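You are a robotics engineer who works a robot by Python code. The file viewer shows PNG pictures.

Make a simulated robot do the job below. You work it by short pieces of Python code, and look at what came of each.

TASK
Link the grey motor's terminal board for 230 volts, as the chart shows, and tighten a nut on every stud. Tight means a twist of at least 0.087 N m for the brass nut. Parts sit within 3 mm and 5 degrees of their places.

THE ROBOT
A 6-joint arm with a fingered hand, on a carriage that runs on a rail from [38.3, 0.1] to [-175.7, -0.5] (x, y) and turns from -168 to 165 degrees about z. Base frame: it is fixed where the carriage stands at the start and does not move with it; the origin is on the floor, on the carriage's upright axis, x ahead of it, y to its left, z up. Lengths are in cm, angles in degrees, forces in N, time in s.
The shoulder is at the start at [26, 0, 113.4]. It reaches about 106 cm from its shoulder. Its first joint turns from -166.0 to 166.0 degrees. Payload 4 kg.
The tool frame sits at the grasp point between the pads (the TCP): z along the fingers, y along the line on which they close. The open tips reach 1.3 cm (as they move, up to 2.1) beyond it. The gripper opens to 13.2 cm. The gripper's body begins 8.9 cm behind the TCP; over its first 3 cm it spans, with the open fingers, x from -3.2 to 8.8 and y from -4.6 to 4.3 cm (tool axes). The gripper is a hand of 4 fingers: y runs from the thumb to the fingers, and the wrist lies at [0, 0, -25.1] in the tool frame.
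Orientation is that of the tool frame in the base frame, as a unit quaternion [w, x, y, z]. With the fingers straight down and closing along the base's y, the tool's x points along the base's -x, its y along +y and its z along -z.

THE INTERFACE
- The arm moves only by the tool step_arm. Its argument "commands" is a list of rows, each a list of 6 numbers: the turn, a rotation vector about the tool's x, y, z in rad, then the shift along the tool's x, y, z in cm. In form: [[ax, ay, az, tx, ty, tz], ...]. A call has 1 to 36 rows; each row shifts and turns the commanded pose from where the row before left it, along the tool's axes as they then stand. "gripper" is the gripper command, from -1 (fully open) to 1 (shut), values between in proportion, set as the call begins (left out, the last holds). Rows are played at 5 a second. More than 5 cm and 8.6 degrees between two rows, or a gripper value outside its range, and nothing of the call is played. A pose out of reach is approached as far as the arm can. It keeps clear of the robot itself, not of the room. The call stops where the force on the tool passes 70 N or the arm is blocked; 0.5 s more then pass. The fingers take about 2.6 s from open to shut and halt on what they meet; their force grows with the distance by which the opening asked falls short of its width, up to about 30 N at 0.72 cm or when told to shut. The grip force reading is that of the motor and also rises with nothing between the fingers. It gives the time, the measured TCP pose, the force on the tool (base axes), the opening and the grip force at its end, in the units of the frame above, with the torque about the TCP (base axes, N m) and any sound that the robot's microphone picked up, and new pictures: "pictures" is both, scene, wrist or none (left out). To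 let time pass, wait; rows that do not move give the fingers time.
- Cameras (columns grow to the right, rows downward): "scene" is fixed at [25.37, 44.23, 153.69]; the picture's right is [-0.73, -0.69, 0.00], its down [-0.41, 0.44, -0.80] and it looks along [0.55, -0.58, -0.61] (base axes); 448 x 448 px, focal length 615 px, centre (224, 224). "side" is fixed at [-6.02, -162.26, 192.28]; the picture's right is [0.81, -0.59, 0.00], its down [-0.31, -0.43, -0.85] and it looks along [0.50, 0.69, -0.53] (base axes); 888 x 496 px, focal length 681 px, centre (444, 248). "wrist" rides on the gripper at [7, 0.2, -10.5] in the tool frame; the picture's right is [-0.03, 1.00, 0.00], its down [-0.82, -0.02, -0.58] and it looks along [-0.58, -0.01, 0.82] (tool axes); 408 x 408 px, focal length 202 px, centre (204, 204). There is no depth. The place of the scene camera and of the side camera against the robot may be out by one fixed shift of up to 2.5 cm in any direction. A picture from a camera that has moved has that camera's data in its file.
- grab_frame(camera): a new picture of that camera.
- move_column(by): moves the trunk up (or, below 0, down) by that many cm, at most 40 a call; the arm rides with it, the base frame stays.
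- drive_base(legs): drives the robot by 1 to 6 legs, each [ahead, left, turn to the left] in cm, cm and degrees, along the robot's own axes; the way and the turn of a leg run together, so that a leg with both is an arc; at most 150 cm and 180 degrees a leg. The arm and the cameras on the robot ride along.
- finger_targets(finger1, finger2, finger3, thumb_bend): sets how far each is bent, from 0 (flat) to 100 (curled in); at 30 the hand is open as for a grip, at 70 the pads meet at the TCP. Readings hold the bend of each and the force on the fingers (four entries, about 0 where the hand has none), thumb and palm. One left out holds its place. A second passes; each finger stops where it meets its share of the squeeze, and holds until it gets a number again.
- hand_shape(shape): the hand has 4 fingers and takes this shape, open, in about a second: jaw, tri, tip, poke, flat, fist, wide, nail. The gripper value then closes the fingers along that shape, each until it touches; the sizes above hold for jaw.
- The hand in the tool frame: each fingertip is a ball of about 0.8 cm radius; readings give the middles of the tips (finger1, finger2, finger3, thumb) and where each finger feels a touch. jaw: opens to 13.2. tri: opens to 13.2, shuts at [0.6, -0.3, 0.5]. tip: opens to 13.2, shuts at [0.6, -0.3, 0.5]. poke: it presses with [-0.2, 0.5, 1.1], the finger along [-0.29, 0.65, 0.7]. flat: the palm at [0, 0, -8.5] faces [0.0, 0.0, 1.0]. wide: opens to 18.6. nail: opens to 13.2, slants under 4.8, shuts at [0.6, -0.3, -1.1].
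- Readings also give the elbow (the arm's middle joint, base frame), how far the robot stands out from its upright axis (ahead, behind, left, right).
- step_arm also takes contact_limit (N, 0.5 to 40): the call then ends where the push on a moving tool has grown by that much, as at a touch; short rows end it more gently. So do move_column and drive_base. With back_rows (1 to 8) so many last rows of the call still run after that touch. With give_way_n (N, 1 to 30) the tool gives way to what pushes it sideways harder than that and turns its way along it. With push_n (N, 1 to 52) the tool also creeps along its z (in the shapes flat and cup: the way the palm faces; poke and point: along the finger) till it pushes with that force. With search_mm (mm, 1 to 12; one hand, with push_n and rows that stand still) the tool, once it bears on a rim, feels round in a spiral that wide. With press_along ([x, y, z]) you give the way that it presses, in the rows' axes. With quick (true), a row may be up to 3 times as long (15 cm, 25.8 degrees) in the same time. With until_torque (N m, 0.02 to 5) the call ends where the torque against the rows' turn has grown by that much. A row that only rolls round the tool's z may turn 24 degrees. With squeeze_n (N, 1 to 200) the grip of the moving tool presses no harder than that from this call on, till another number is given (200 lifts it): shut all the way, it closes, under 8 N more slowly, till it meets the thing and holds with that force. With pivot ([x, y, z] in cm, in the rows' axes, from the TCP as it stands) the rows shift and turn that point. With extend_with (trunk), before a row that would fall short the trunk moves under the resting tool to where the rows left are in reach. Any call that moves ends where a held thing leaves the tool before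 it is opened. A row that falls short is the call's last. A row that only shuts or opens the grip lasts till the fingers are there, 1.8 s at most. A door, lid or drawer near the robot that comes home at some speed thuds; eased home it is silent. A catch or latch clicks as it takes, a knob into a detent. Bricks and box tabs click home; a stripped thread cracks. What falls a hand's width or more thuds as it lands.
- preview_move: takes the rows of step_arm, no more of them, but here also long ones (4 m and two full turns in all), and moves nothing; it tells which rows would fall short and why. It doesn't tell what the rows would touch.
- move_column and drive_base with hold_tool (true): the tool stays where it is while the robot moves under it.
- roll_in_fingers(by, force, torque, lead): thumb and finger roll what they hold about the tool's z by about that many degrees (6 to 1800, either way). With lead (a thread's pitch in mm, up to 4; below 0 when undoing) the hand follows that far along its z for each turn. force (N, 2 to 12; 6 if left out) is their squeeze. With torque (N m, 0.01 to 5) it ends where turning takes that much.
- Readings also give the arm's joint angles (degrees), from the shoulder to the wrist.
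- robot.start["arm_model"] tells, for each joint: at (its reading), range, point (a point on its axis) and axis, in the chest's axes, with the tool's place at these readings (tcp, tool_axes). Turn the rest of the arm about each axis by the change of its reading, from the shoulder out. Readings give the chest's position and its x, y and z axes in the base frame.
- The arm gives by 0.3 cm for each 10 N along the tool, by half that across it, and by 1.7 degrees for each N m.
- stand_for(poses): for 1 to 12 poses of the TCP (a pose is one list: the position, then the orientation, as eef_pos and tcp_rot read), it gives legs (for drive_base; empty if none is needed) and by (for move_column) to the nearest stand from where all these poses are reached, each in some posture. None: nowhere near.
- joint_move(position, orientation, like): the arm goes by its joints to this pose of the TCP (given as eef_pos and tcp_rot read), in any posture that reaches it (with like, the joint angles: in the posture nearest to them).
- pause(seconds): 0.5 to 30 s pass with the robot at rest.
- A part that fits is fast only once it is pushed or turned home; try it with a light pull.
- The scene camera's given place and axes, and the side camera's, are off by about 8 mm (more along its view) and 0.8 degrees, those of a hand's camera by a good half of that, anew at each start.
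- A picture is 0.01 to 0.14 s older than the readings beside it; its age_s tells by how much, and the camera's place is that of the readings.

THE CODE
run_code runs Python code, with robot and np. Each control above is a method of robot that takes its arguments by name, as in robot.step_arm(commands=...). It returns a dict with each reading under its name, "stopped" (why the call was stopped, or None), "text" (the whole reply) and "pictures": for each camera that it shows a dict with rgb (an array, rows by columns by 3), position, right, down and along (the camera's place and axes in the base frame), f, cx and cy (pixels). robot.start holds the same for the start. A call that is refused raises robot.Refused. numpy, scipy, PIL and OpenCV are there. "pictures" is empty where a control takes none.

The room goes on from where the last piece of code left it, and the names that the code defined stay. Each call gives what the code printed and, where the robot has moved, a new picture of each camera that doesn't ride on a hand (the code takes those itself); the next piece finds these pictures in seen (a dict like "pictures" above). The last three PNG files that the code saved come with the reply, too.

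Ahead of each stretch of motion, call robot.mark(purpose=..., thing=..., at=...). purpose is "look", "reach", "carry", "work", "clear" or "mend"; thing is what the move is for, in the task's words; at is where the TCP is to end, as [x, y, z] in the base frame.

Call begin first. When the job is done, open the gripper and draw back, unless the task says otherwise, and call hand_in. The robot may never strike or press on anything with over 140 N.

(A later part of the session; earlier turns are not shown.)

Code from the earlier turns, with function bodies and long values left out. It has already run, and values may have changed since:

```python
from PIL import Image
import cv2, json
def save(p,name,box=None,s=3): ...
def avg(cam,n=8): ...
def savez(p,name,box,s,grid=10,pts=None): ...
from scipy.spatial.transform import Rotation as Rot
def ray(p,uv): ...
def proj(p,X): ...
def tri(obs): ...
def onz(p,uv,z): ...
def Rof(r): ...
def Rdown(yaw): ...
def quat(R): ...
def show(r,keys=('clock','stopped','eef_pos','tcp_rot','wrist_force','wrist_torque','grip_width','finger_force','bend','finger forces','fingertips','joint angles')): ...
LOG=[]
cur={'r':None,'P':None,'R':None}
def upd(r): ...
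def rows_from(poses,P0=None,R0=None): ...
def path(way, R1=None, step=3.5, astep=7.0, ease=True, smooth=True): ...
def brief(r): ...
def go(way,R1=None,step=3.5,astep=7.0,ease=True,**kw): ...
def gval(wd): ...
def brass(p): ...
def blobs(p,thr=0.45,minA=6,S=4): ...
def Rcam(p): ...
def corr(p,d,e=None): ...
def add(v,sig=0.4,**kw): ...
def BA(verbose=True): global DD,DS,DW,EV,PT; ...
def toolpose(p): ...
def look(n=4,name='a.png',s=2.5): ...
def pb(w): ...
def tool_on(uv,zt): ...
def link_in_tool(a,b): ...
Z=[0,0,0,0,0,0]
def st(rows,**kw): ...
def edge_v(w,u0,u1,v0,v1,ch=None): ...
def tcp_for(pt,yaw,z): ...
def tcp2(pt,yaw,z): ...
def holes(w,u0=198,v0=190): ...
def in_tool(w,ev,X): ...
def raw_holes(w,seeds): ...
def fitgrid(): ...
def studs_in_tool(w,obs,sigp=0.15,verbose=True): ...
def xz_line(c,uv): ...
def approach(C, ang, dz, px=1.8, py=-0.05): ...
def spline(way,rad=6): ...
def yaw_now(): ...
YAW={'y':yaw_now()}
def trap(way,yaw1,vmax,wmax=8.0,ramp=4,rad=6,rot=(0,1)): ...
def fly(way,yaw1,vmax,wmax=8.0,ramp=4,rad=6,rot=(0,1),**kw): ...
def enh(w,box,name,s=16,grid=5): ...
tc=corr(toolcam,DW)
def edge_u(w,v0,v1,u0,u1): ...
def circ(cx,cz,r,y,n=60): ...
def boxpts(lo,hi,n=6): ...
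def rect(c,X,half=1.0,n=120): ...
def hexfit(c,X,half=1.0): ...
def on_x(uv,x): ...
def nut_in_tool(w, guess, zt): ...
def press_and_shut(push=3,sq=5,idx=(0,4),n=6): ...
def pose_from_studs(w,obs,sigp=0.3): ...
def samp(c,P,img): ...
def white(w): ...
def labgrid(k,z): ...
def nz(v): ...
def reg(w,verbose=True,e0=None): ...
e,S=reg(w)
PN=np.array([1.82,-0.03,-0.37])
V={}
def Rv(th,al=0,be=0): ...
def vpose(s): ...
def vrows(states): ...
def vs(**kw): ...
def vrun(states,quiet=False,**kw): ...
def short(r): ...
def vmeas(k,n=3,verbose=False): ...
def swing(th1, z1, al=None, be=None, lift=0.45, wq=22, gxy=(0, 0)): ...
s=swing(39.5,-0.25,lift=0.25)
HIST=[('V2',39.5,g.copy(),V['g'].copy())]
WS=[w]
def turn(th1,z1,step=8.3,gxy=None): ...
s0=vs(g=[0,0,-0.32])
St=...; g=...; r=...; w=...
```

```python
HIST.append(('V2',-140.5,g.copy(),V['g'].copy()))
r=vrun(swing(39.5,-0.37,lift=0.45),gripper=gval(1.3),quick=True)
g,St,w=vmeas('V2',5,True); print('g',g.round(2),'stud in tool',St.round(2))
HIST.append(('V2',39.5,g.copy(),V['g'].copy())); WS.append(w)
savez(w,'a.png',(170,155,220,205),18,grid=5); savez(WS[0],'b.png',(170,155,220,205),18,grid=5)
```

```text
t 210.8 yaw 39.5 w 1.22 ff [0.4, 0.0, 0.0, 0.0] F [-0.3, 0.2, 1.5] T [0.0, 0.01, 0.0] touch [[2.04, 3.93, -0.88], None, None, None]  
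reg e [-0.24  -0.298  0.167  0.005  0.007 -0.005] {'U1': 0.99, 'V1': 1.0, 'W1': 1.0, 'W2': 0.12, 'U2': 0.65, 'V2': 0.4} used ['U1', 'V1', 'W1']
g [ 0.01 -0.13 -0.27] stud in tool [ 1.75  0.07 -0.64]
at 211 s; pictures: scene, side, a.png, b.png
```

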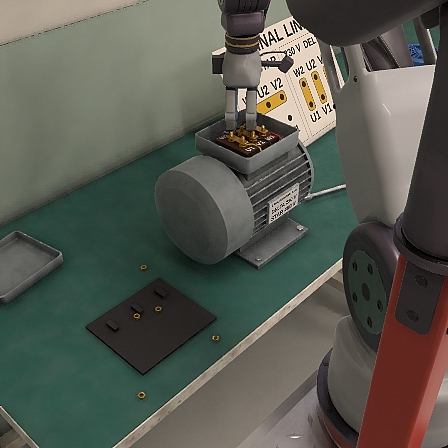

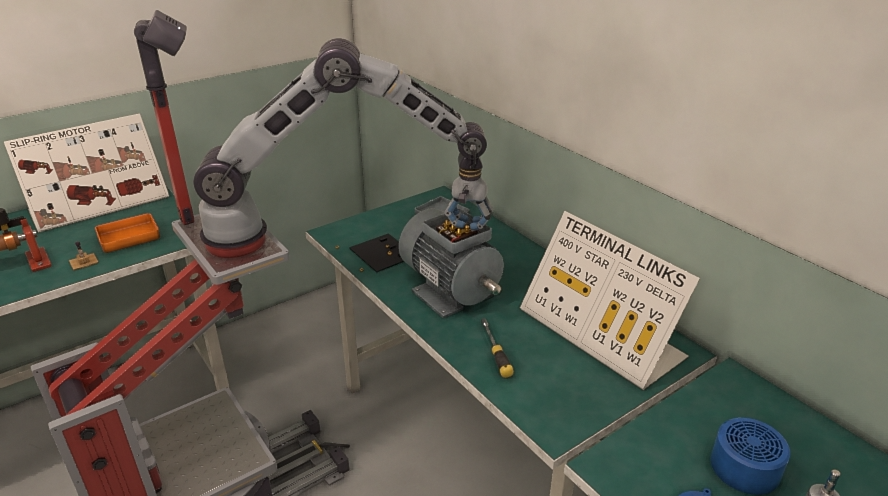

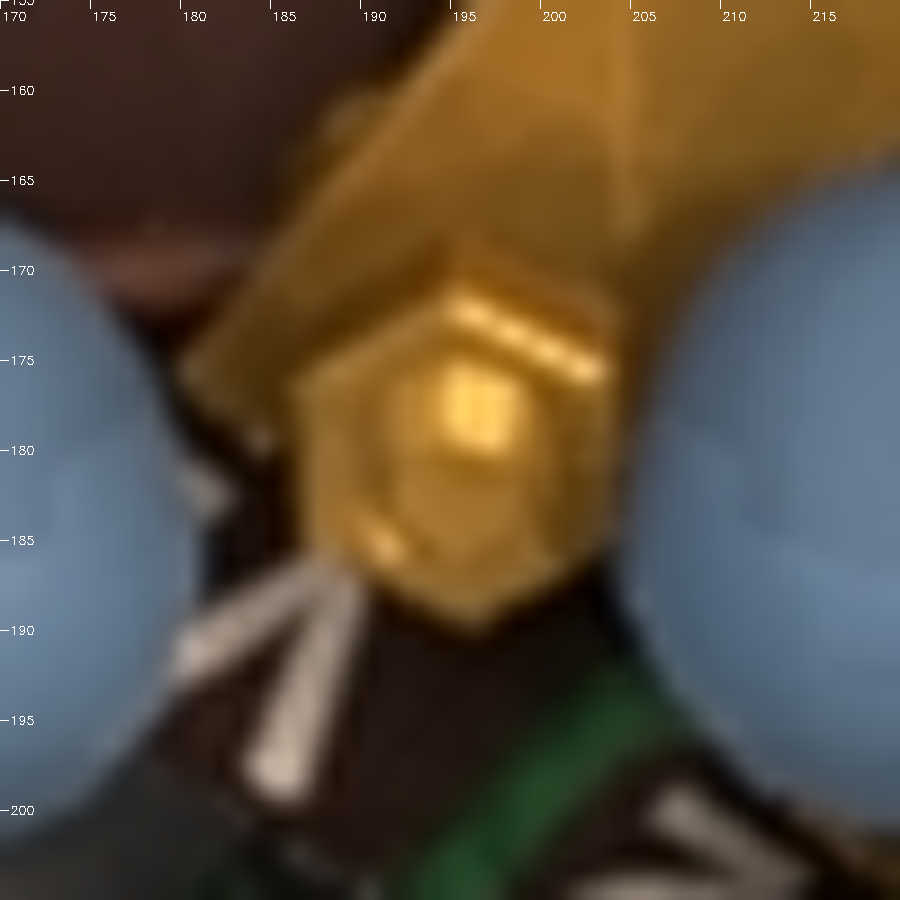

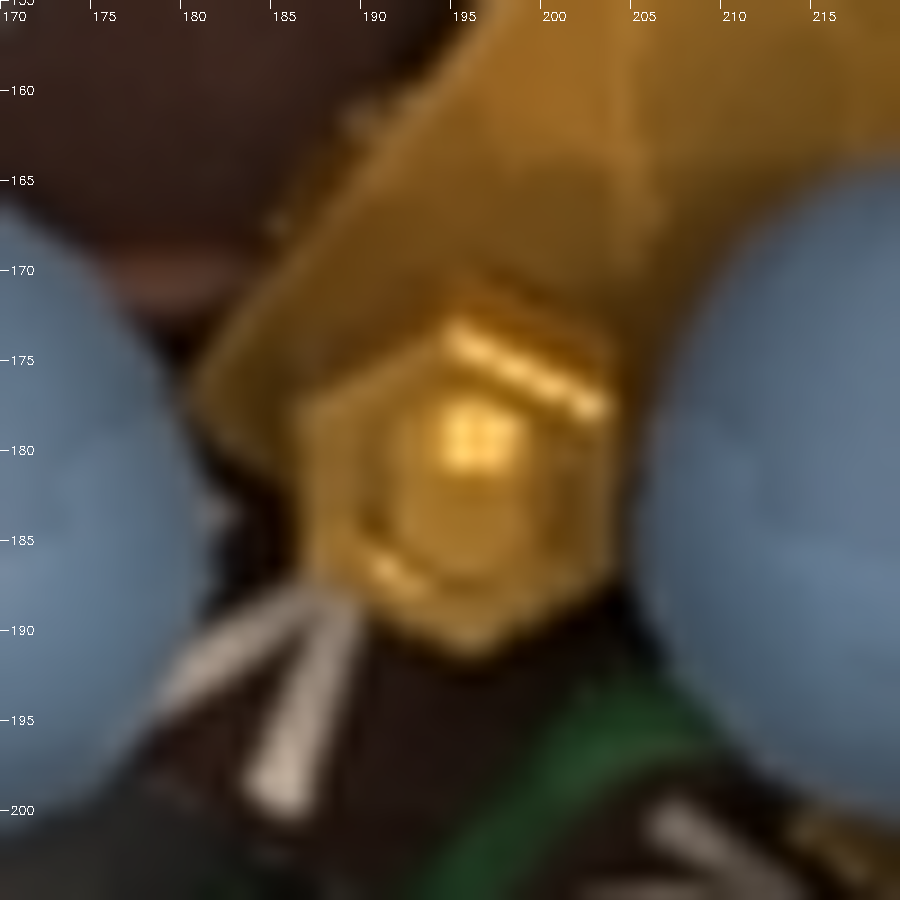

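```python
for r in LOG:
    if r.get('shape') in ('tip','jaw','tri') and r['grip_width']<3: print(r['clock'],r['shape'],r['eef_pos'],'w',r['grip_width'],r['bend'],r['fingertips'],r.get('touch'),r['finger forces'],r['wrist_force'],list(r['pictures']))
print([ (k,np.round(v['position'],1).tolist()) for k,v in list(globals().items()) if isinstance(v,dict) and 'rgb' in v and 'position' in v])
import glob,os
print([(f,int(os.path.getmtime(f))%100000) for f in glob.glob('*.png')])
```

```text
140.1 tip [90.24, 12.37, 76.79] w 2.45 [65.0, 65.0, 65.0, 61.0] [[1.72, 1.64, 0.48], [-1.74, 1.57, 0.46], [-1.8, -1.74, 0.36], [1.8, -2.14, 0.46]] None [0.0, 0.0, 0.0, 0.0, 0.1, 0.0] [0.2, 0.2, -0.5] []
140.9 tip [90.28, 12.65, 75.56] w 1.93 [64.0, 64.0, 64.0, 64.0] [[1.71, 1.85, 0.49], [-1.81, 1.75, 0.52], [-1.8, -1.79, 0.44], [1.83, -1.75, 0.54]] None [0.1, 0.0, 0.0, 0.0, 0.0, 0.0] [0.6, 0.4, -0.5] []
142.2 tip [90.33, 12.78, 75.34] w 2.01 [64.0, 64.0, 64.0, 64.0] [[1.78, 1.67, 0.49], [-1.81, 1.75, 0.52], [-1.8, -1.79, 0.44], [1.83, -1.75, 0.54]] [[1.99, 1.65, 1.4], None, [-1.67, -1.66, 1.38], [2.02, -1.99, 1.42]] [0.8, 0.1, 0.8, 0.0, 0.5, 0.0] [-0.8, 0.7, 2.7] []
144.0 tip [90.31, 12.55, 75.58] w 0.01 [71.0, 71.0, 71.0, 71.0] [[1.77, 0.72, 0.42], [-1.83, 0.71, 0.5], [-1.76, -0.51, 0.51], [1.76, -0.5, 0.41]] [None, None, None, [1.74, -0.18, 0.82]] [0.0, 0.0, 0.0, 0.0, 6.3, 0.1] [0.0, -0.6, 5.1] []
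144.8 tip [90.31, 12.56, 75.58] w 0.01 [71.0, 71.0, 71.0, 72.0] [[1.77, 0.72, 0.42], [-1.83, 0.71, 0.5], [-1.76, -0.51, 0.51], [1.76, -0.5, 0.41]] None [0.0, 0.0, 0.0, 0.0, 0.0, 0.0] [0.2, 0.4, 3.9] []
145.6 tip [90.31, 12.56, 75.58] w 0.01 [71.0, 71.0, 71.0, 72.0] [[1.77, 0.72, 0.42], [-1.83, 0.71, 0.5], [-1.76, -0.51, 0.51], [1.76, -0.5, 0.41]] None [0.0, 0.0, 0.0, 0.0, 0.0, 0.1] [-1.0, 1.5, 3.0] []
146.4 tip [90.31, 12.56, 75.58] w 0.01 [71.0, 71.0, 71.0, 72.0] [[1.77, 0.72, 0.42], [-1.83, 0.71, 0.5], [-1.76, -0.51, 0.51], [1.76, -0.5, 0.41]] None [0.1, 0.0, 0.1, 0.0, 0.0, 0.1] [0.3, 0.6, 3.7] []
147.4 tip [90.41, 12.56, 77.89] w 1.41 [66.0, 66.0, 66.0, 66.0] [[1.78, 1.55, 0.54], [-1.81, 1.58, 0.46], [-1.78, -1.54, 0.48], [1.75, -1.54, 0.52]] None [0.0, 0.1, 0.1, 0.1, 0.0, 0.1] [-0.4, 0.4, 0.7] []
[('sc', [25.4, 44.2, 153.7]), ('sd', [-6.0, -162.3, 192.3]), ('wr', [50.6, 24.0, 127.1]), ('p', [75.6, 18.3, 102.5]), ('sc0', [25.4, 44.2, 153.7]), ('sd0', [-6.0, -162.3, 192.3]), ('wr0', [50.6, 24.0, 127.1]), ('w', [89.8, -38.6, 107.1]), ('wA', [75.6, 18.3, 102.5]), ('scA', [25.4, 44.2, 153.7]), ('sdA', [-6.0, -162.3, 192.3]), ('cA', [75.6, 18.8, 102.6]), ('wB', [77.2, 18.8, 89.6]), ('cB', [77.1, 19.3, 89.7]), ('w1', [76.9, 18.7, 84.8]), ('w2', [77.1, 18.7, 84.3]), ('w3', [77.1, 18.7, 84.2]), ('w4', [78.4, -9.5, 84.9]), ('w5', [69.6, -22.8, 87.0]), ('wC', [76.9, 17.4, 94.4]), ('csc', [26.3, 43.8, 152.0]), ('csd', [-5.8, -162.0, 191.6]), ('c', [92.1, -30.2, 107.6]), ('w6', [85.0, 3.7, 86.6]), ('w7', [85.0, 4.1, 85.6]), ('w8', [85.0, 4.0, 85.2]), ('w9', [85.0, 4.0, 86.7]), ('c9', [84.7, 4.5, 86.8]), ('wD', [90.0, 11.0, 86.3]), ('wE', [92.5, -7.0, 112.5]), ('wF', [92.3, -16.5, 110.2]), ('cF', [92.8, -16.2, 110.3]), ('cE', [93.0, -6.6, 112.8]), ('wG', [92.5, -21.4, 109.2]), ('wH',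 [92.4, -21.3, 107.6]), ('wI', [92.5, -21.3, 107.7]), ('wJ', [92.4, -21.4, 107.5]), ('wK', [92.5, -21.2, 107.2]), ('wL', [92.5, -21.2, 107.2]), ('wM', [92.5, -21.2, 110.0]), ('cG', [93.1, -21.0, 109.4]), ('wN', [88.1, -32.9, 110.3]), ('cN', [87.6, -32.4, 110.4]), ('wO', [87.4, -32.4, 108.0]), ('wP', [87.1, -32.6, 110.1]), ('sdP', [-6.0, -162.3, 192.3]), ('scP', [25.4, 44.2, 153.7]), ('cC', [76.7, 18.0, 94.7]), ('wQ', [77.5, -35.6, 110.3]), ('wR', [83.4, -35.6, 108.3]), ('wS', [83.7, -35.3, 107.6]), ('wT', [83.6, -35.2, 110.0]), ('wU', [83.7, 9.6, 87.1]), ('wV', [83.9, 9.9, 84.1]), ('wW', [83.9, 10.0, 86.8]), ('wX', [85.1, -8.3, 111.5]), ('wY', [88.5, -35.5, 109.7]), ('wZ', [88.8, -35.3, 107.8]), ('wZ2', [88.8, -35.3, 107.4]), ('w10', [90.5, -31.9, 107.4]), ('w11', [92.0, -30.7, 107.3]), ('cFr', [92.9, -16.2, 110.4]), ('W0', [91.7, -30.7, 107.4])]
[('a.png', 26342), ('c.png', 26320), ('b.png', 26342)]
at 211 s; pictures: none, as the robot has not moved
```

```python
ims=[]
for k in ['wr0','wB','w1','w2','w3','w4','wC','w6','wD']:
    im=np.clip(globals()[k]['rgb'],0,255).astype('uint8').copy(); cv2.putText(im,k,(5,20),0,0.7,(255,255,0),2); ims.append(im)
Image.fromarray(np.vstack([np.hstack(ims[i*3:i*3+3]) for i in range(3)])).save('a.png')
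for r in LOG[:16]: print(r['clock'],r.get('shape'),r['eef_pos'],'w',r['grip_width'],r.get('bend'),r.get('fingertips'),r.get('touch'))
print(tc['position'],tc['right'],tc['down'],tc['along'])
```

```text
2.4 nail [72.88, 23.89, 116.64] w 13.2 [30.0, 30.0, 30.0, 30.0] [[1.8, 7.49, 0.52], [-1.76, 7.42, 0.64], [-1.75, -7.41, 0.49], [1.74, -7.37, 0.56]] None
5.2 nail [82.21, 15.62, 92.0] w 2.41 [68.0, 68.0, 68.0, 52.0] [[1.77, 2.01, -1.17], [-1.82, 1.94, -1.14], [-1.86, -2.0, -1.12], [1.79, -2.12, -1.07]] None
6.7 nail [83.52, 15.83, 79.15] w 2.41 [68.0, 68.0, 68.0, 52.0] [[1.77, 2.01, -1.17], [-1.82, 1.94, -1.14], [-1.86, -2.0, -1.12], [1.79, -2.12, -1.07]] None
7.8 nail [83.34, 15.78, 74.33] w 2.41 [68.0, 68.0, 68.0, 52.0] [[1.77, 2.01, -1.17], [-1.82, 1.94, -1.14], [-1.86, -2.0, -1.12], [1.79, -2.12, -1.07]] None
9.4 nail [83.29, 15.93, 73.71] w 2.41 [68.0, 68.0, 68.0, 52.0] [[1.77, 2.01, -1.17], [-1.82, 1.94, -1.14], [-1.86, -2.0, -1.12], [1.79, -2.12, -1.07]] None
10.8 nail [83.29, 15.92, 73.67] w 2.47 [68.0, 68.0, 68.0, 52.0] [[1.77, 2.01, -1.17], [-1.82, 1.94, -1.14], [-1.86, -2.0, -1.12], [1.79, -2.12, -1.07]] [[1.63, 1.71, -0.31], [-1.9, 1.76, -0.3], [-1.89, -1.56, -0.27], [1.76, -2.08, -0.32]]
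12.2 nail [83.3, 15.92, 73.72] w 0.9 [73.0, 73.0, 72.0, 57.0] [[1.89, 1.25, -1.04], [-1.71, 1.26, -1.06], [-1.86, -1.36, -1.07], [1.78, -1.4, -1.18]] [[1.67, 0.74, -0.38], [-1.76, 0.88, -0.35], [-1.58, -0.8, -0.4], [2.04, -0.84, -0.38]]
13.3 nail [83.27, 15.99, 75.89] w 0.89 [73.0, 73.0, 72.0, 57.0] [[1.85, 1.15, -1.13], [-1.71, 1.26, -1.06], [-1.86, -1.36, -1.07], [1.78, -1.4, -1.18]] [[1.59, 0.62, -0.38], [-1.85, 0.69, -0.44], [-1.7, -0.7, -0.38], [1.97, -0.78, -0.4]]
14.8 nail [83.37, 14.94, 83.86] w 0.0 [75.0, 75.0, 75.0, 85.0] [[1.84, 0.58, -0.94], [-1.77, 0.61, -0.95], [-1.89, -0.69, -0.99], [1.84, -0.64, -1.03]] None
16.6 nail [86.15, 16.61, 75.1] w 2.28 [68.0, 68.0, 68.0, 52.0] [[1.77, 1.98, -1.05], [-1.84, 1.97, -1.03], [-1.77, -2.0, -1.09], [1.84, -2.01, -1.1]] None
17.3 nail [85.98, 16.88, 73.96] w 2.28 [68.0, 68.0, 68.0, 52.0] [[1.77, 1.98, -1.05], [-1.84, 1.97, -1.03], [-1.77, -2.0, -1.09], [1.84, -2.01, -1.1]] None
18.5 nail [85.88, 16.88, 73.7] w 2.32 [68.0, 69.0, 68.0, 52.0] [[1.82, 2.01, -1.03], [-1.82, 2.07, -1.01], [-1.77, -2.0, -1.09], [1.84, -2.01, -1.1]] [[1.84, 1.74, -0.25], [-1.79, 1.74, -0.32], [-1.8, -1.74, -0.24], None]
20.1 nail [85.93, 16.86, 73.67] w 0.57 [73.0, 75.0, 75.0, 57.0] [[1.79, 1.16, -1.07], [-1.81, 0.63, -1.18], [-1.84, -0.69, -1.16], [1.8, -1.31, -1.09]] [[1.85, 0.74, -0.43], None, None, [1.8, -0.96, -0.37]]
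21.3 nail [85.76, 16.97, 76.34] w 0.5 [73.0, 75.0, 75.0, 57.0] [[1.79, 1.16, -1.07], [-1.81, 0.63, -1.18], [-1.84, -0.69, -1.16], [1.78, -1.31, -0.96]] [[1.79, 0.56, -0.34], None, None, [1.79, -0.82, -0.4]]
25.3 nail [92.03, 3.47, 76.29] w 0.5 [73.0, 75.0, 75.0, 57.0] [[1.79, 1.16, -1.07], [-1.81, 0.63, -1.18], [-1.84, -0.69, -1.16], [1.78, -1.31, -0.96]] [[1.83, 0.58, -0.28], None, None, [1.78, -0.76, -0.24]]
26.7 nail [92.1, 3.97, 75.18] w 0.51 [73.0, 75.0, 75.0, 57.0] [[1.79, 1.12, -1.11], [-1.81, 0.63, -1.18], [-1.84, -0.69, -1.16], [1.82, -1.3, -1.09]] [[1.8, 0.7, -0.42], None, None, [1.92, -0.72, -0.38]]
[  7.328   0.703 -10.681] [-0.025  1.    -0.002] [-0.815 -0.021 -0.579] [-0.579 -0.013  0.815]
at 211 s; pictures: a.png
```

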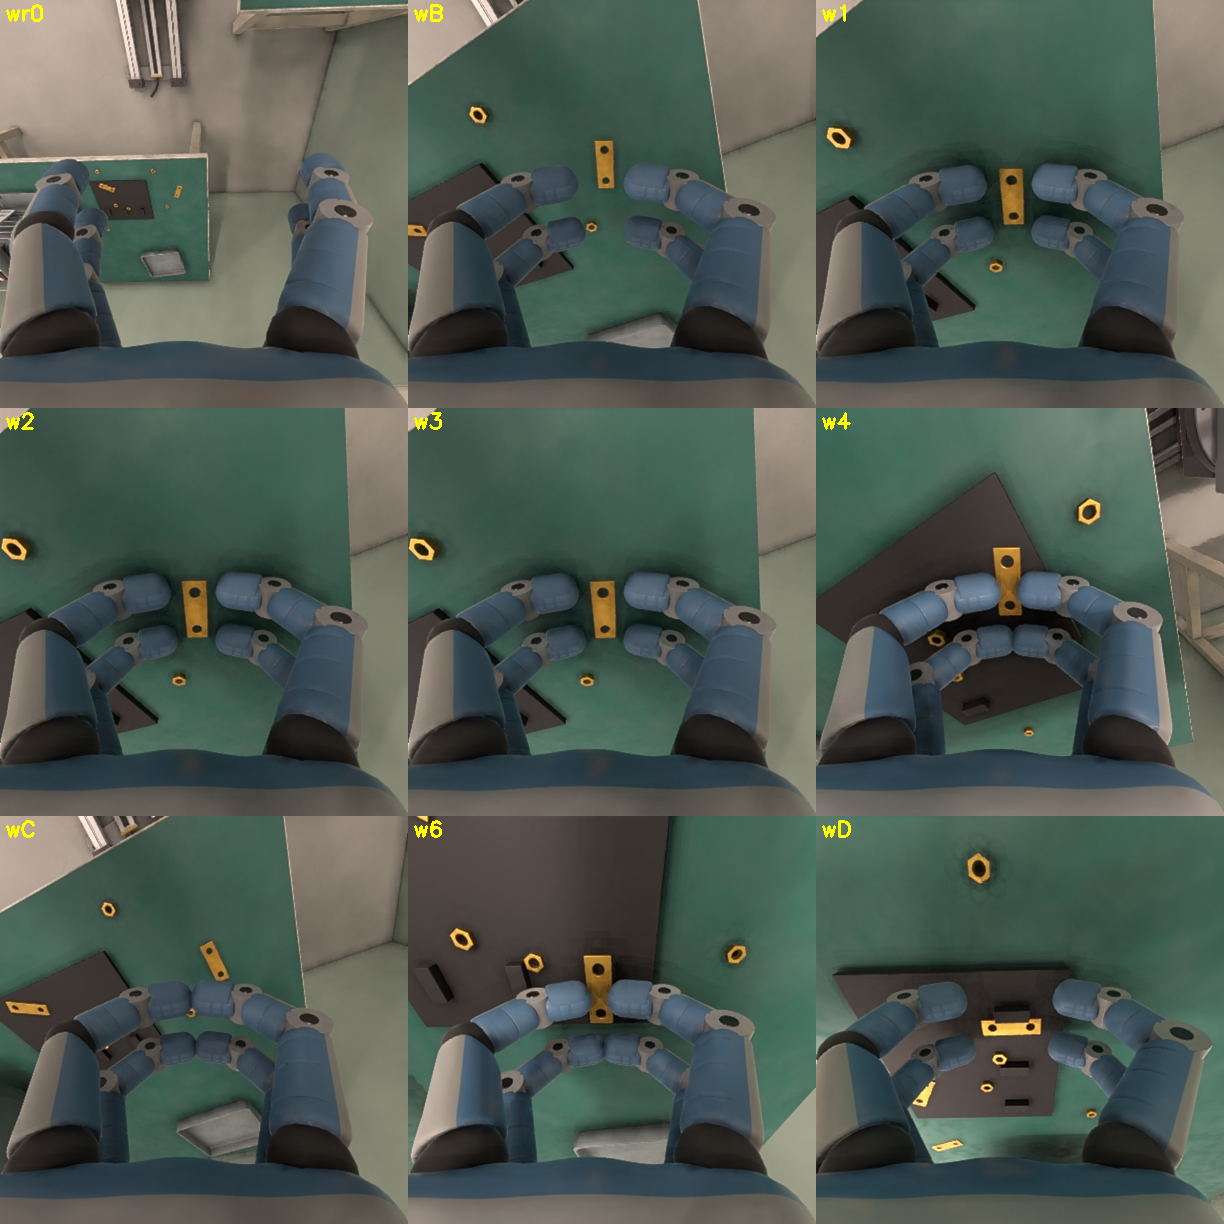

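```python
ECC=np.array([0.08,0,0])
def vpose(s): R=Rv(s['th'],s['al'],s['be']); return np.array(s['g'])-R.apply(PN+ECC),R
def sstep(x): x=np.clip(x,-1,1); return np.sin(x*np.pi/2)
def turn(th1,g1,al,bef,step=8.2):
    th0,g0=V['th'],V['g']; g1=np.array(g1,float)
    u=np.linspace(0,1,400); th=th0+(th1-th0)*u; be=np.array([bef(t) for t in th])
    s=np.concatenate([[0],np.cumsum(np.hypot(np.diff(th),np.diff(be)))])
    n=int(np.ceil(s[-1]/step+0.8)); inc=np.ones(n); inc[0]=inc[-1]=0.6; q=np.interp(np.cumsum(inc)/inc.sum()*s[-1],s,u)
    return [vs(th=th0+(th1-th0)*x,g=g0+(g1-g0)*x,al=al,be=bef(th0+(th1-th0)*x)) for x in q]
befV2=lambda t: -9*sstep((t+45)/32)
V['g']=np.array([0.01,-0.13,-0.33])
s1=vs(al=3.5,be=-4.5,g=[0,-0.04,-0.33]); s2=vs(al=7,be=-9,g=[0,0.03,-0.38])
r=vrun([s1,s2])
g,St,w=vmeas('V2',3,True); print('g',g.round(2),'stud in tool',St.round(2)); savez(w,'a.png',(140,120,260,240),8,grid=10)
```

```text
t 211.6 yaw 39.0 w 1.22 ff [0.1, 0.1, 0.0, 0.0] F [0.1, 1.1, 0.0] T [0.0, -0.01, -0.01] touch None  
reg e [-0.237 -0.407  0.164  0.009  0.006  0.019] {'U1': 0.98, 'V1': 0.99, 'W1': 1.0, 'W2': 0.6, 'U2': 0.7, 'V2': 0.32} used ['U1', 'V1', 'W1']
g [ 0.06 -0.05 -0.42] stud in tool [ 1.78  0.11 -0.77]
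at 212 s; pictures: scene, side, a.png
```

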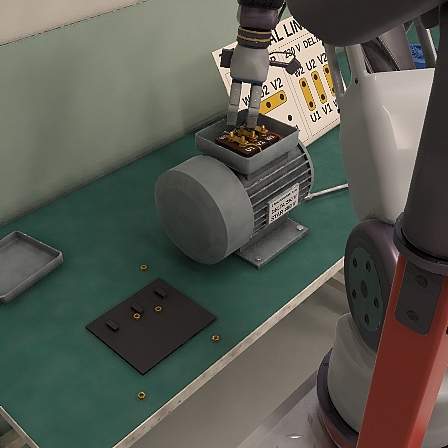

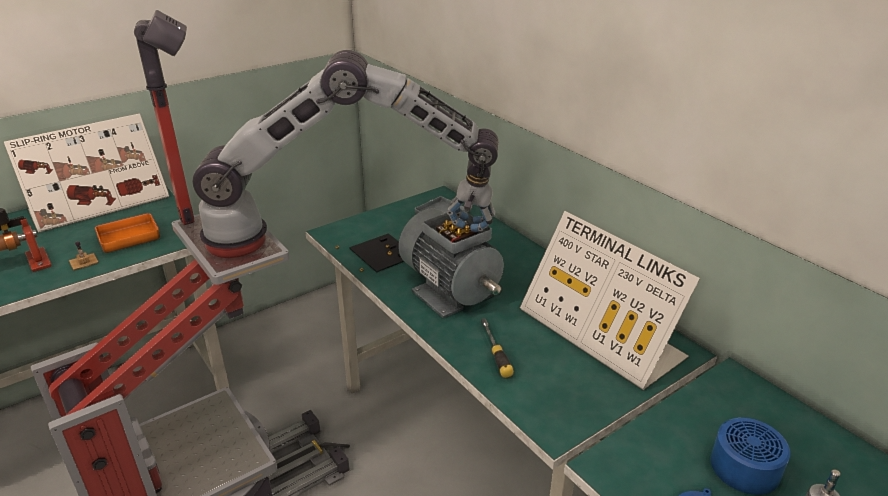

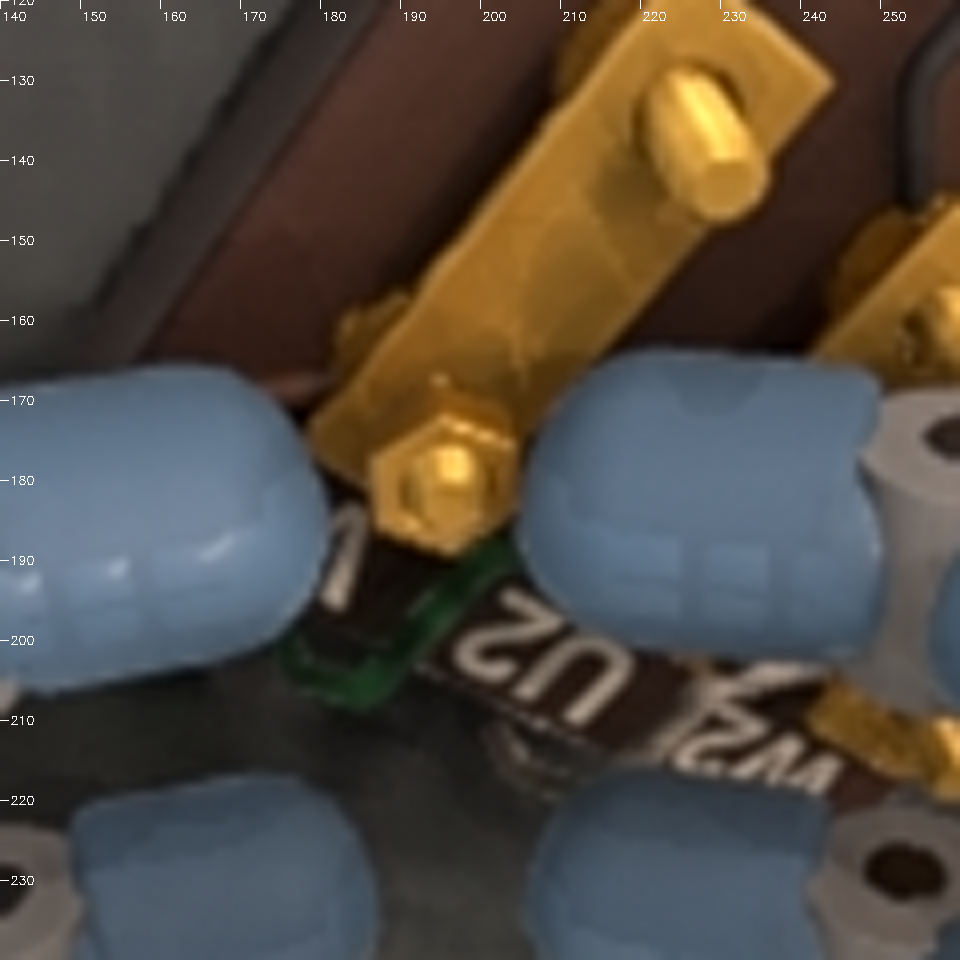

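```python
import re
def th_meas():
    # yaw of the measured pose once the commanded tilts are taken out
    def f(s):
        M=(cur['R']*Rot.from_rotvec(np.radians([s['be'],-s['al'],0])).inv()*Rdown(0).inv()).as_euler('xyz',degrees=True)[2]
        return M+360*np.round((s['th']-M)/360)
    return f
def vrun(states,quiet=False,**kw):
    s0=vs(); r=upd(robot.step_arm(commands=[[float(v) for v in x] for x in vrows(states)],**kw))
    if r['stopped'] and re.search(r'row (\d+)',r['stopped']):
        al=[s0]+list(states); best=None
        k=int(re.search(r'row (\d+)',r['stopped']).group(1))
        for i in range(max(0,k-4),min(k,len(al)-1)):
            for q in np.linspace(0,1,21):
                s={kk:(1-q)*np.array(al[i][kk],float)+q*np.array(al[i+1][kk],float) for kk in ('th','al','be','g')}
                s={kk:(float(v) if kk!='g' else v) for kk,v in s.items()}
                d=(Rv(s['th'],s['al'],s['be']).inv()*cur['R']).magnitude()-1e-6*(i+q)
                if best is None or d<best[0]: best=(d,s)
        V.update(best[1])
    else: V.update(states[-1])
    YAW['y']=V['th']
    if not quiet or r['stopped']: short(r)
    return r
s0=vs(g=V['g']+[-0.03,0.05,0])
r=vrun([s0,s0,s0],gripper=1,squeeze_n=5)
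r=vrun(turn(-140.5,[-0.08,0.05,-0.42],7,befV2),contact_limit=8)
g,St,w=vmeas('V2',4,True); print('g',g.round(2),'stud in tool',St.round(2),V)
savez(w,'b.png',(140,120,260,240),8,grid=10)
```

```text
t 212.8 yaw 39.0 w 0.31 ff [5.1, 4.4, 0.0, 0.0] F [0.08, -0.18, 0.86] T [-0.03, 0.02, -0.03] touch [[1.87, 0.54, -0.61], None, None, [1.85, -0.5, -0.76]]  
t 218.0 yaw -140.2 w 0.25 ff [6.9, 5.4, 0.0, 0.1] F [0.6, -2.3, 4.6] T [0.04, -0.04, -0.03] touch [[1.58, 0.47, -0.39], None, None, [1.68, -0.5, -0.4]]  
reg e [ 0.031 -0.147  0.085 -0.024  0.003 -0.186] {'U1': 0.63, 'V1': 0.05, 'W1': 0.2, 'W2': 0.98, 'U2': 0.99, 'V2': 0.63} used ['W2', 'U2']
g [ 0.14  0.15 -0.39] stud in tool [ 1.57 -0.06 -0.73] {'th': np.float64(-140.5), 'al': 7, 'be': np.float64(9.0), 'g': array([-0.08,  0.05, -0.42])}
at 218 s; pictures: scene, side, b.png
```

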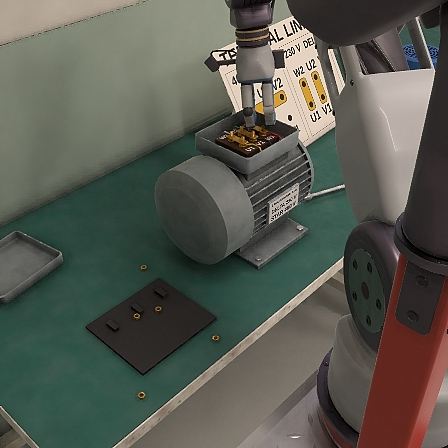

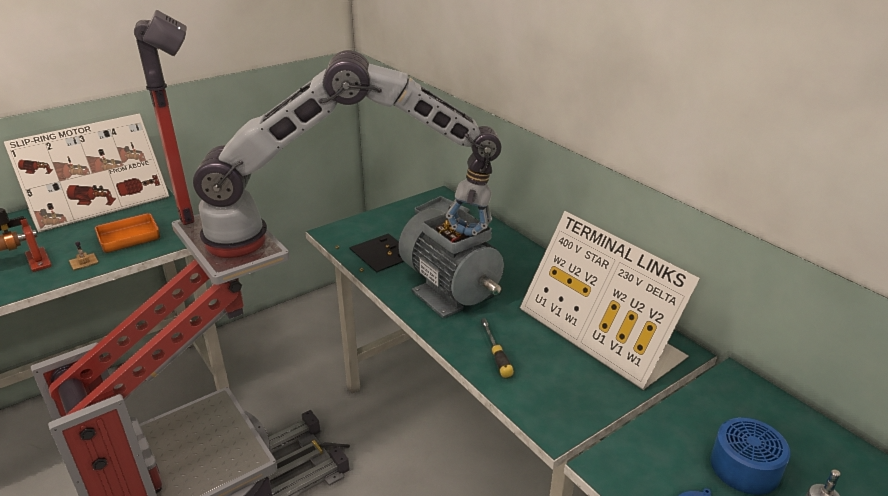

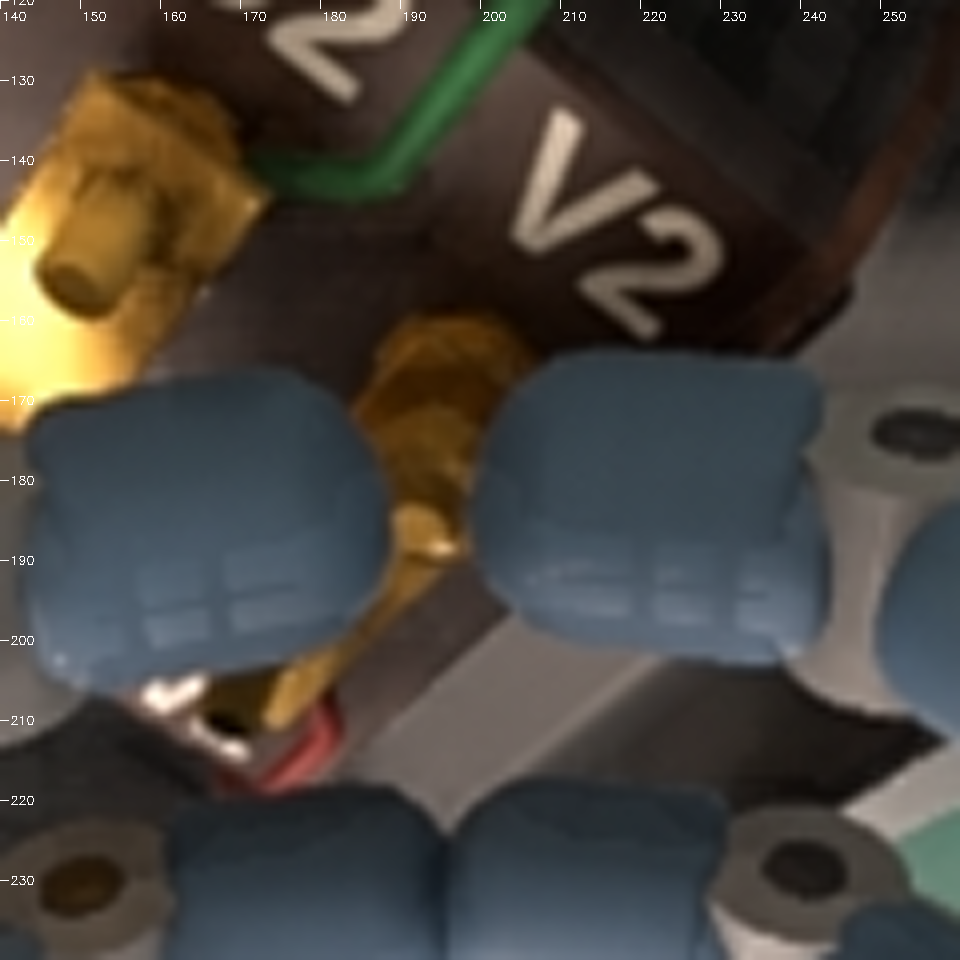

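```python
print(LOG[-2]['fingertips'],LOG[-1]['fingertips'])
def swing(th1,g1,al,bef,lift=0.4,wq=21):
    th0,a0,b0,g0=V['th'],V['al'],V['be'],V['g']; g1=np.array(g1,float); top=max(g0[2],g1[2])+lift
    u=np.linspace(0,1,400); th=th0+(th1-th0)*u; db=b0-bef(th0); be=np.array([bef(t) for t in th])+db*(1-u)
    s=np.concatenate([[0],np.cumsum(np.hypot(np.hypot(np.diff(th),np.diff(be)),(al-a0)/399))])
    n=max(3,int(np.ceil(s[-1]/wq+1.4))); inc=np.ones(n); inc[0]=0.15; inc[1]=min(inc[1],0.75); inc[-1]=0.15; inc[-2]=min(inc[-2],0.75)
    while (inc/inc.sum()*s[-1]).max()>24: inc=np.insert(inc,len(inc)//2,1.0)
    q=np.interp(np.cumsum(inc)/inc.sum()*s[-1],s,u); out=[vs()]
    for i,x in enumerate(q):
        g=g0+(g1-g0)*x
        if i<len(q)-1: g[2]=top
        out.append(vs(th=th0+(th1-th0)*x,al=a0+(al-a0)*x,be=float(np.interp(x,u,be)),g=g))
    return out
r=vrun(swing(39.5,[-0.05,0.12,-0.44],7,befV2),gripper=gval(1.3),quick=True)
g,St,w=vmeas('V2',5,True); print('g',g.round(2),'stud in tool',St.round(2)); WS.append(w)
savez(w,'a.png',(170,155,220,205),18,grid=5)
```

```text
[[1.81, 0.98, -1.16], [-1.75, 0.63, -1.23], [-1.81, -0.66, -1.18], [1.76, -1.0, -1.06]] [[1.75, 1.02, -1.17], [-1.75, 0.63, -1.23], [-1.81, -0.66, -1.18], [1.76, -1.0, -1.06]]
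t 222.2 yaw 39.2 w 1.32 ff [0.0, 0.9, 0.0, 0.0] F [-0.3, -0.9, 0.4] T [0.01, 0.03, -0.03] touch [None, None, None, [2.22, -0.99, -0.37]]  
reg e [-0.277 -0.244  0.17   0.003  0.156 -0.227] {'U1': 0.98, 'V1': 0.99, 'W1': 0.99, 'W2': 0.43, 'U2': 0.94, 'V2': 0.44} used ['U1', 'V1', 'W1', 'U2']
g [-0.06  0.25 -0.5 ] stud in tool [ 1.87 -0.18 -0.92]
at 223 s; pictures: scene, side, a.png
```

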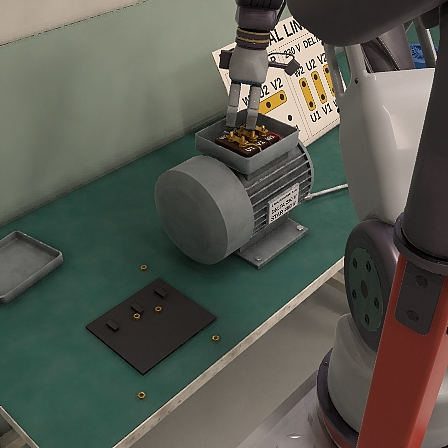

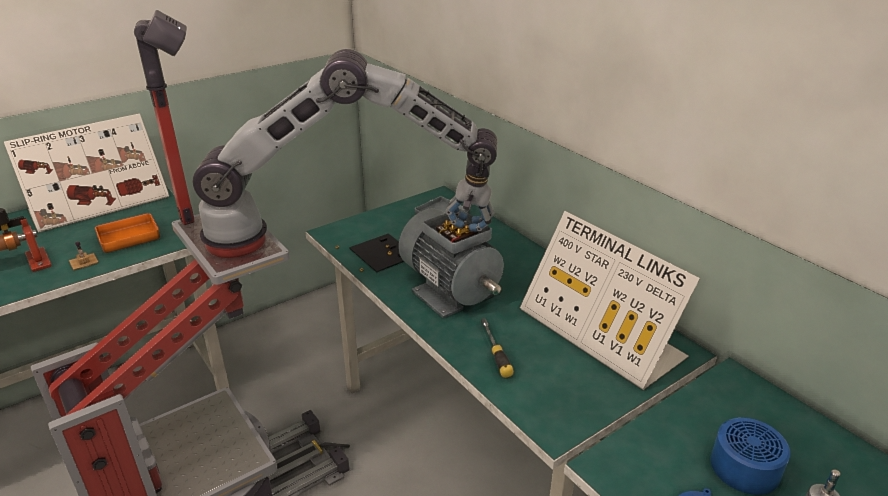

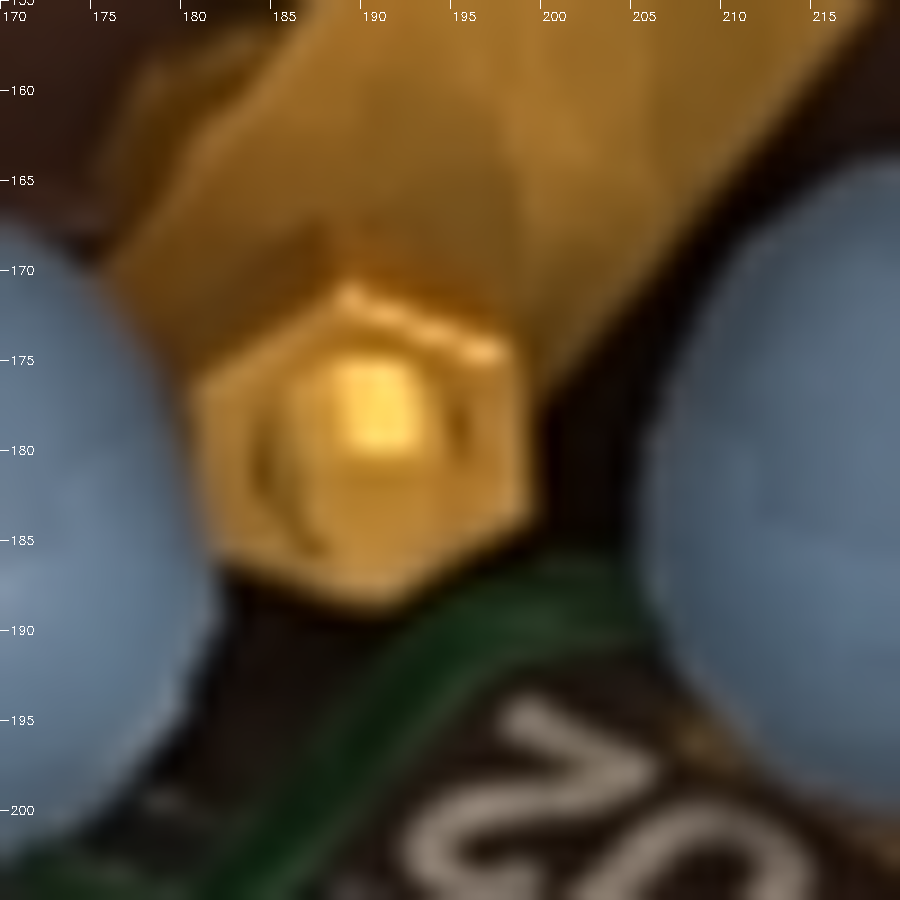

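```python
def grip(k,g,target,sq=5,gain=0.85):
    d=(np.array(target)-g)*gain; s0=vs(g=V['g']+d)
    return vrun([s0,s0,s0],gripper=1,squeeze_n=sq)
r=grip('V2',g,[0,0,-0.45]); print(V['g'].round(2))
r=vrun(turn(-140.5,[-0.18,-0.05,-0.46],7,befV2),contact_limit=8)
g,St,w=vmeas('V2',3); print('g',g.round(2),'stud in tool',St.round(2))
r=vrun(swing(39.5,[-0.02,-0.03,-0.44],7,befV2),gripper=gval(1.3),quick=True)
g,St,w=vmeas('V2',5); print('g',g.round(2),'stud in tool',St.round(2)); WS.append(w)
savez(w,'a.png',(170,155,220,205),18,grid=5)
```

```text
t 223.6 yaw 39.1 w 0.38 ff [5.0, 1.9, 0.0, 0.0] F [-0.55, 1.14, 0.7] T [-0.06, 0.07, -0.03] touch [[1.89, 0.51, -0.71], None, None, [2.01, -0.41, -0.67]]  
[-0.   -0.09 -0.39]
t 228.9 yaw -140.0 w 0.22 ff [6.0, 4.9, 0.0, 0.0] F [1.0, -1.9, 3.7] T [0.02, -0.05, -0.02] touch [[1.84, 0.57, -0.37], None, None, [2.02, -0.54, -0.42]]  
g [ 0.03 -0.   -0.41] stud in tool [ 1.75 -0.12 -0.76]
t 232.6 yaw 39.1 w 1.28 ff [0.1, 0.0, 0.1, 0.0] F [-0.5, 0.5, 0.3] T [0.03, 0.0, -0.01] touch None  
g [ 0.11  0.02 -0.44] stud in tool [ 1.86  0.09 -0.81]
at 233 s; pictures: scene, side, a.png
```

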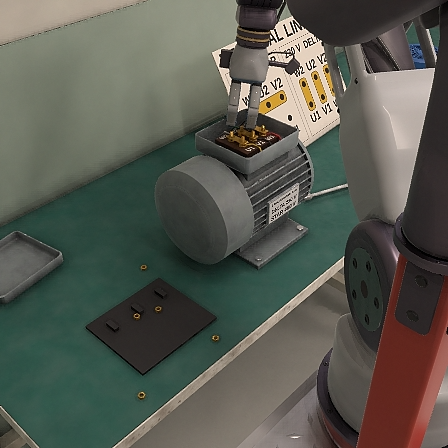

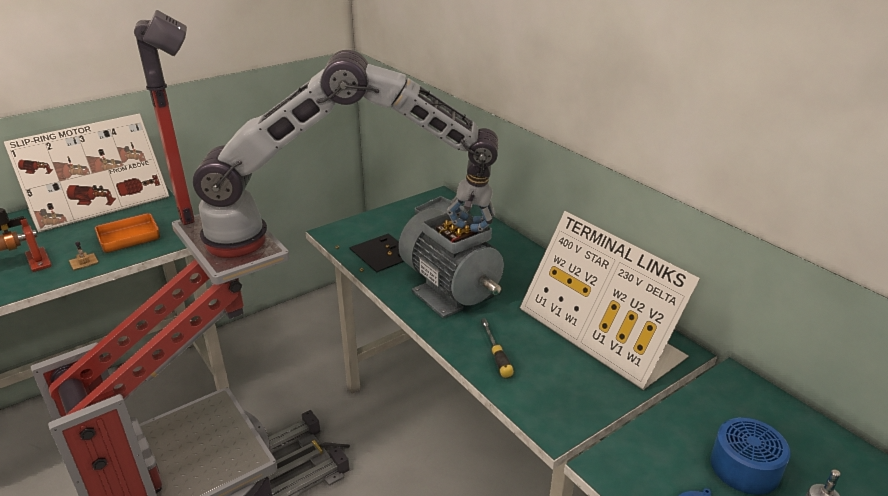

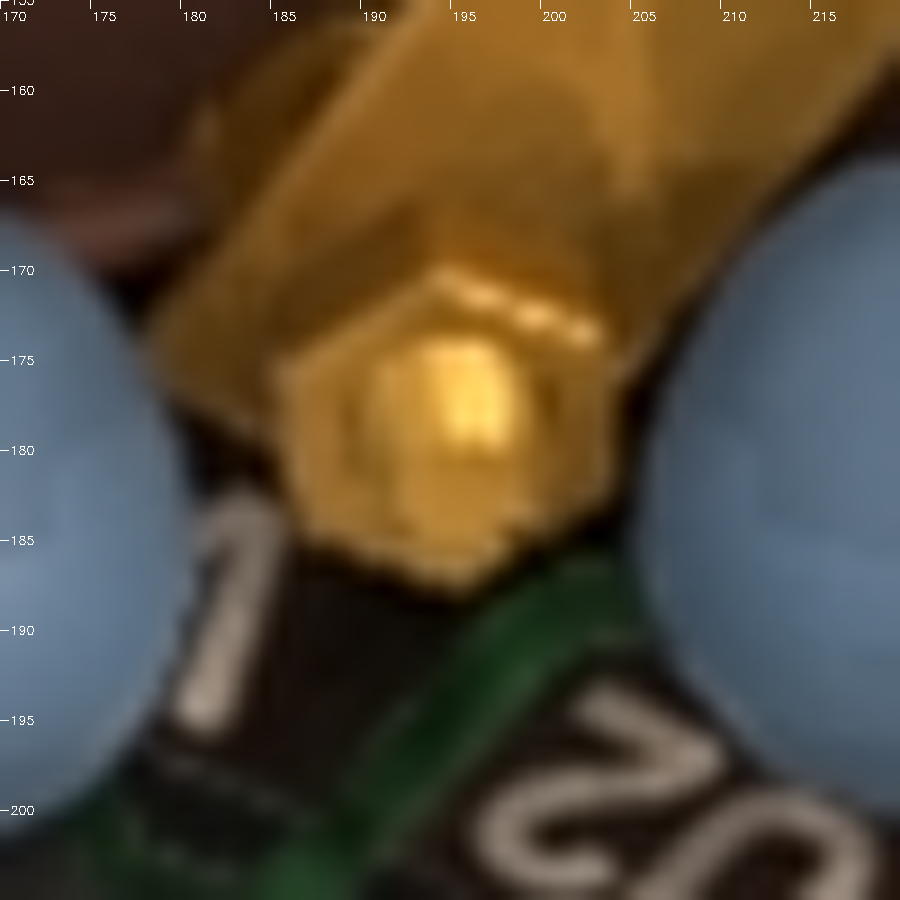

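```python
def stroke(k,g,z,th0,th1,al,bef,gs,ge,sq=5,name='a.png'):
    s0=vs(g=V['g']+(np.array([0,0,z])-g)*0.75*(np.abs(np.array([0,0,z])-g)>0.06))
    Vs=V['g'].copy(); r0=vrun([s0,s0,s0],gripper=1,squeeze_n=sq)
    r=vrun(turn(th1,ge,al,bef),contact_limit=8)
    g1,St,w=vmeas(k,2); print('  end g',g1.round(2))
    return g1,r
g1,r=stroke('V2',g,-0.47,39.5,-140.5,7,befV2,None,[-0.2,-0.05,-0.49])
r=vrun(swing(39.5,[-0.08,-0.03,-0.48],7,befV2),gripper=gval(1.3),quick=True)
g,St,w=vmeas('V2',5); print('g',g.round(2),'stud in tool',St.round(2)); WS.append(w)
savez(w,'a.png',(170,155,220,205),18,grid=5)
```

```text
t 234.0 yaw 38.8 w 0.25 ff [6.3, 4.8, 0.0, 0.0] F [-0.29, 1.26, 2.27] T [-0.03, 0.06, -0.01] touch [[1.86, 0.45, -0.45], None, None, [2.05, -0.46, -0.49]]  
t 239.2 yaw -140.0 w 0.22 ff [7.2, 5.1, 0.1, 0.0] F [3.9, -0.8, 3.6] T [0.0, -0.11, -0.04] touch [[1.84, 0.5, -0.42], None, None, [1.9, -0.48, -0.45]]  
  end g [ 0.08  0.12 -0.4 ]
t 243.4 yaw 39.1 w 1.25 ff [0.1, 0.0, 0.1, 0.0] F [1.6, 0.7, -0.5] T [0.0, 0.01, -0.01] touch None  
g [-0.03 -0.03 -0.4 ] stud in tool [ 1.73  0.04 -0.76]
at 243 s; pictures: scene, side, a.png
```

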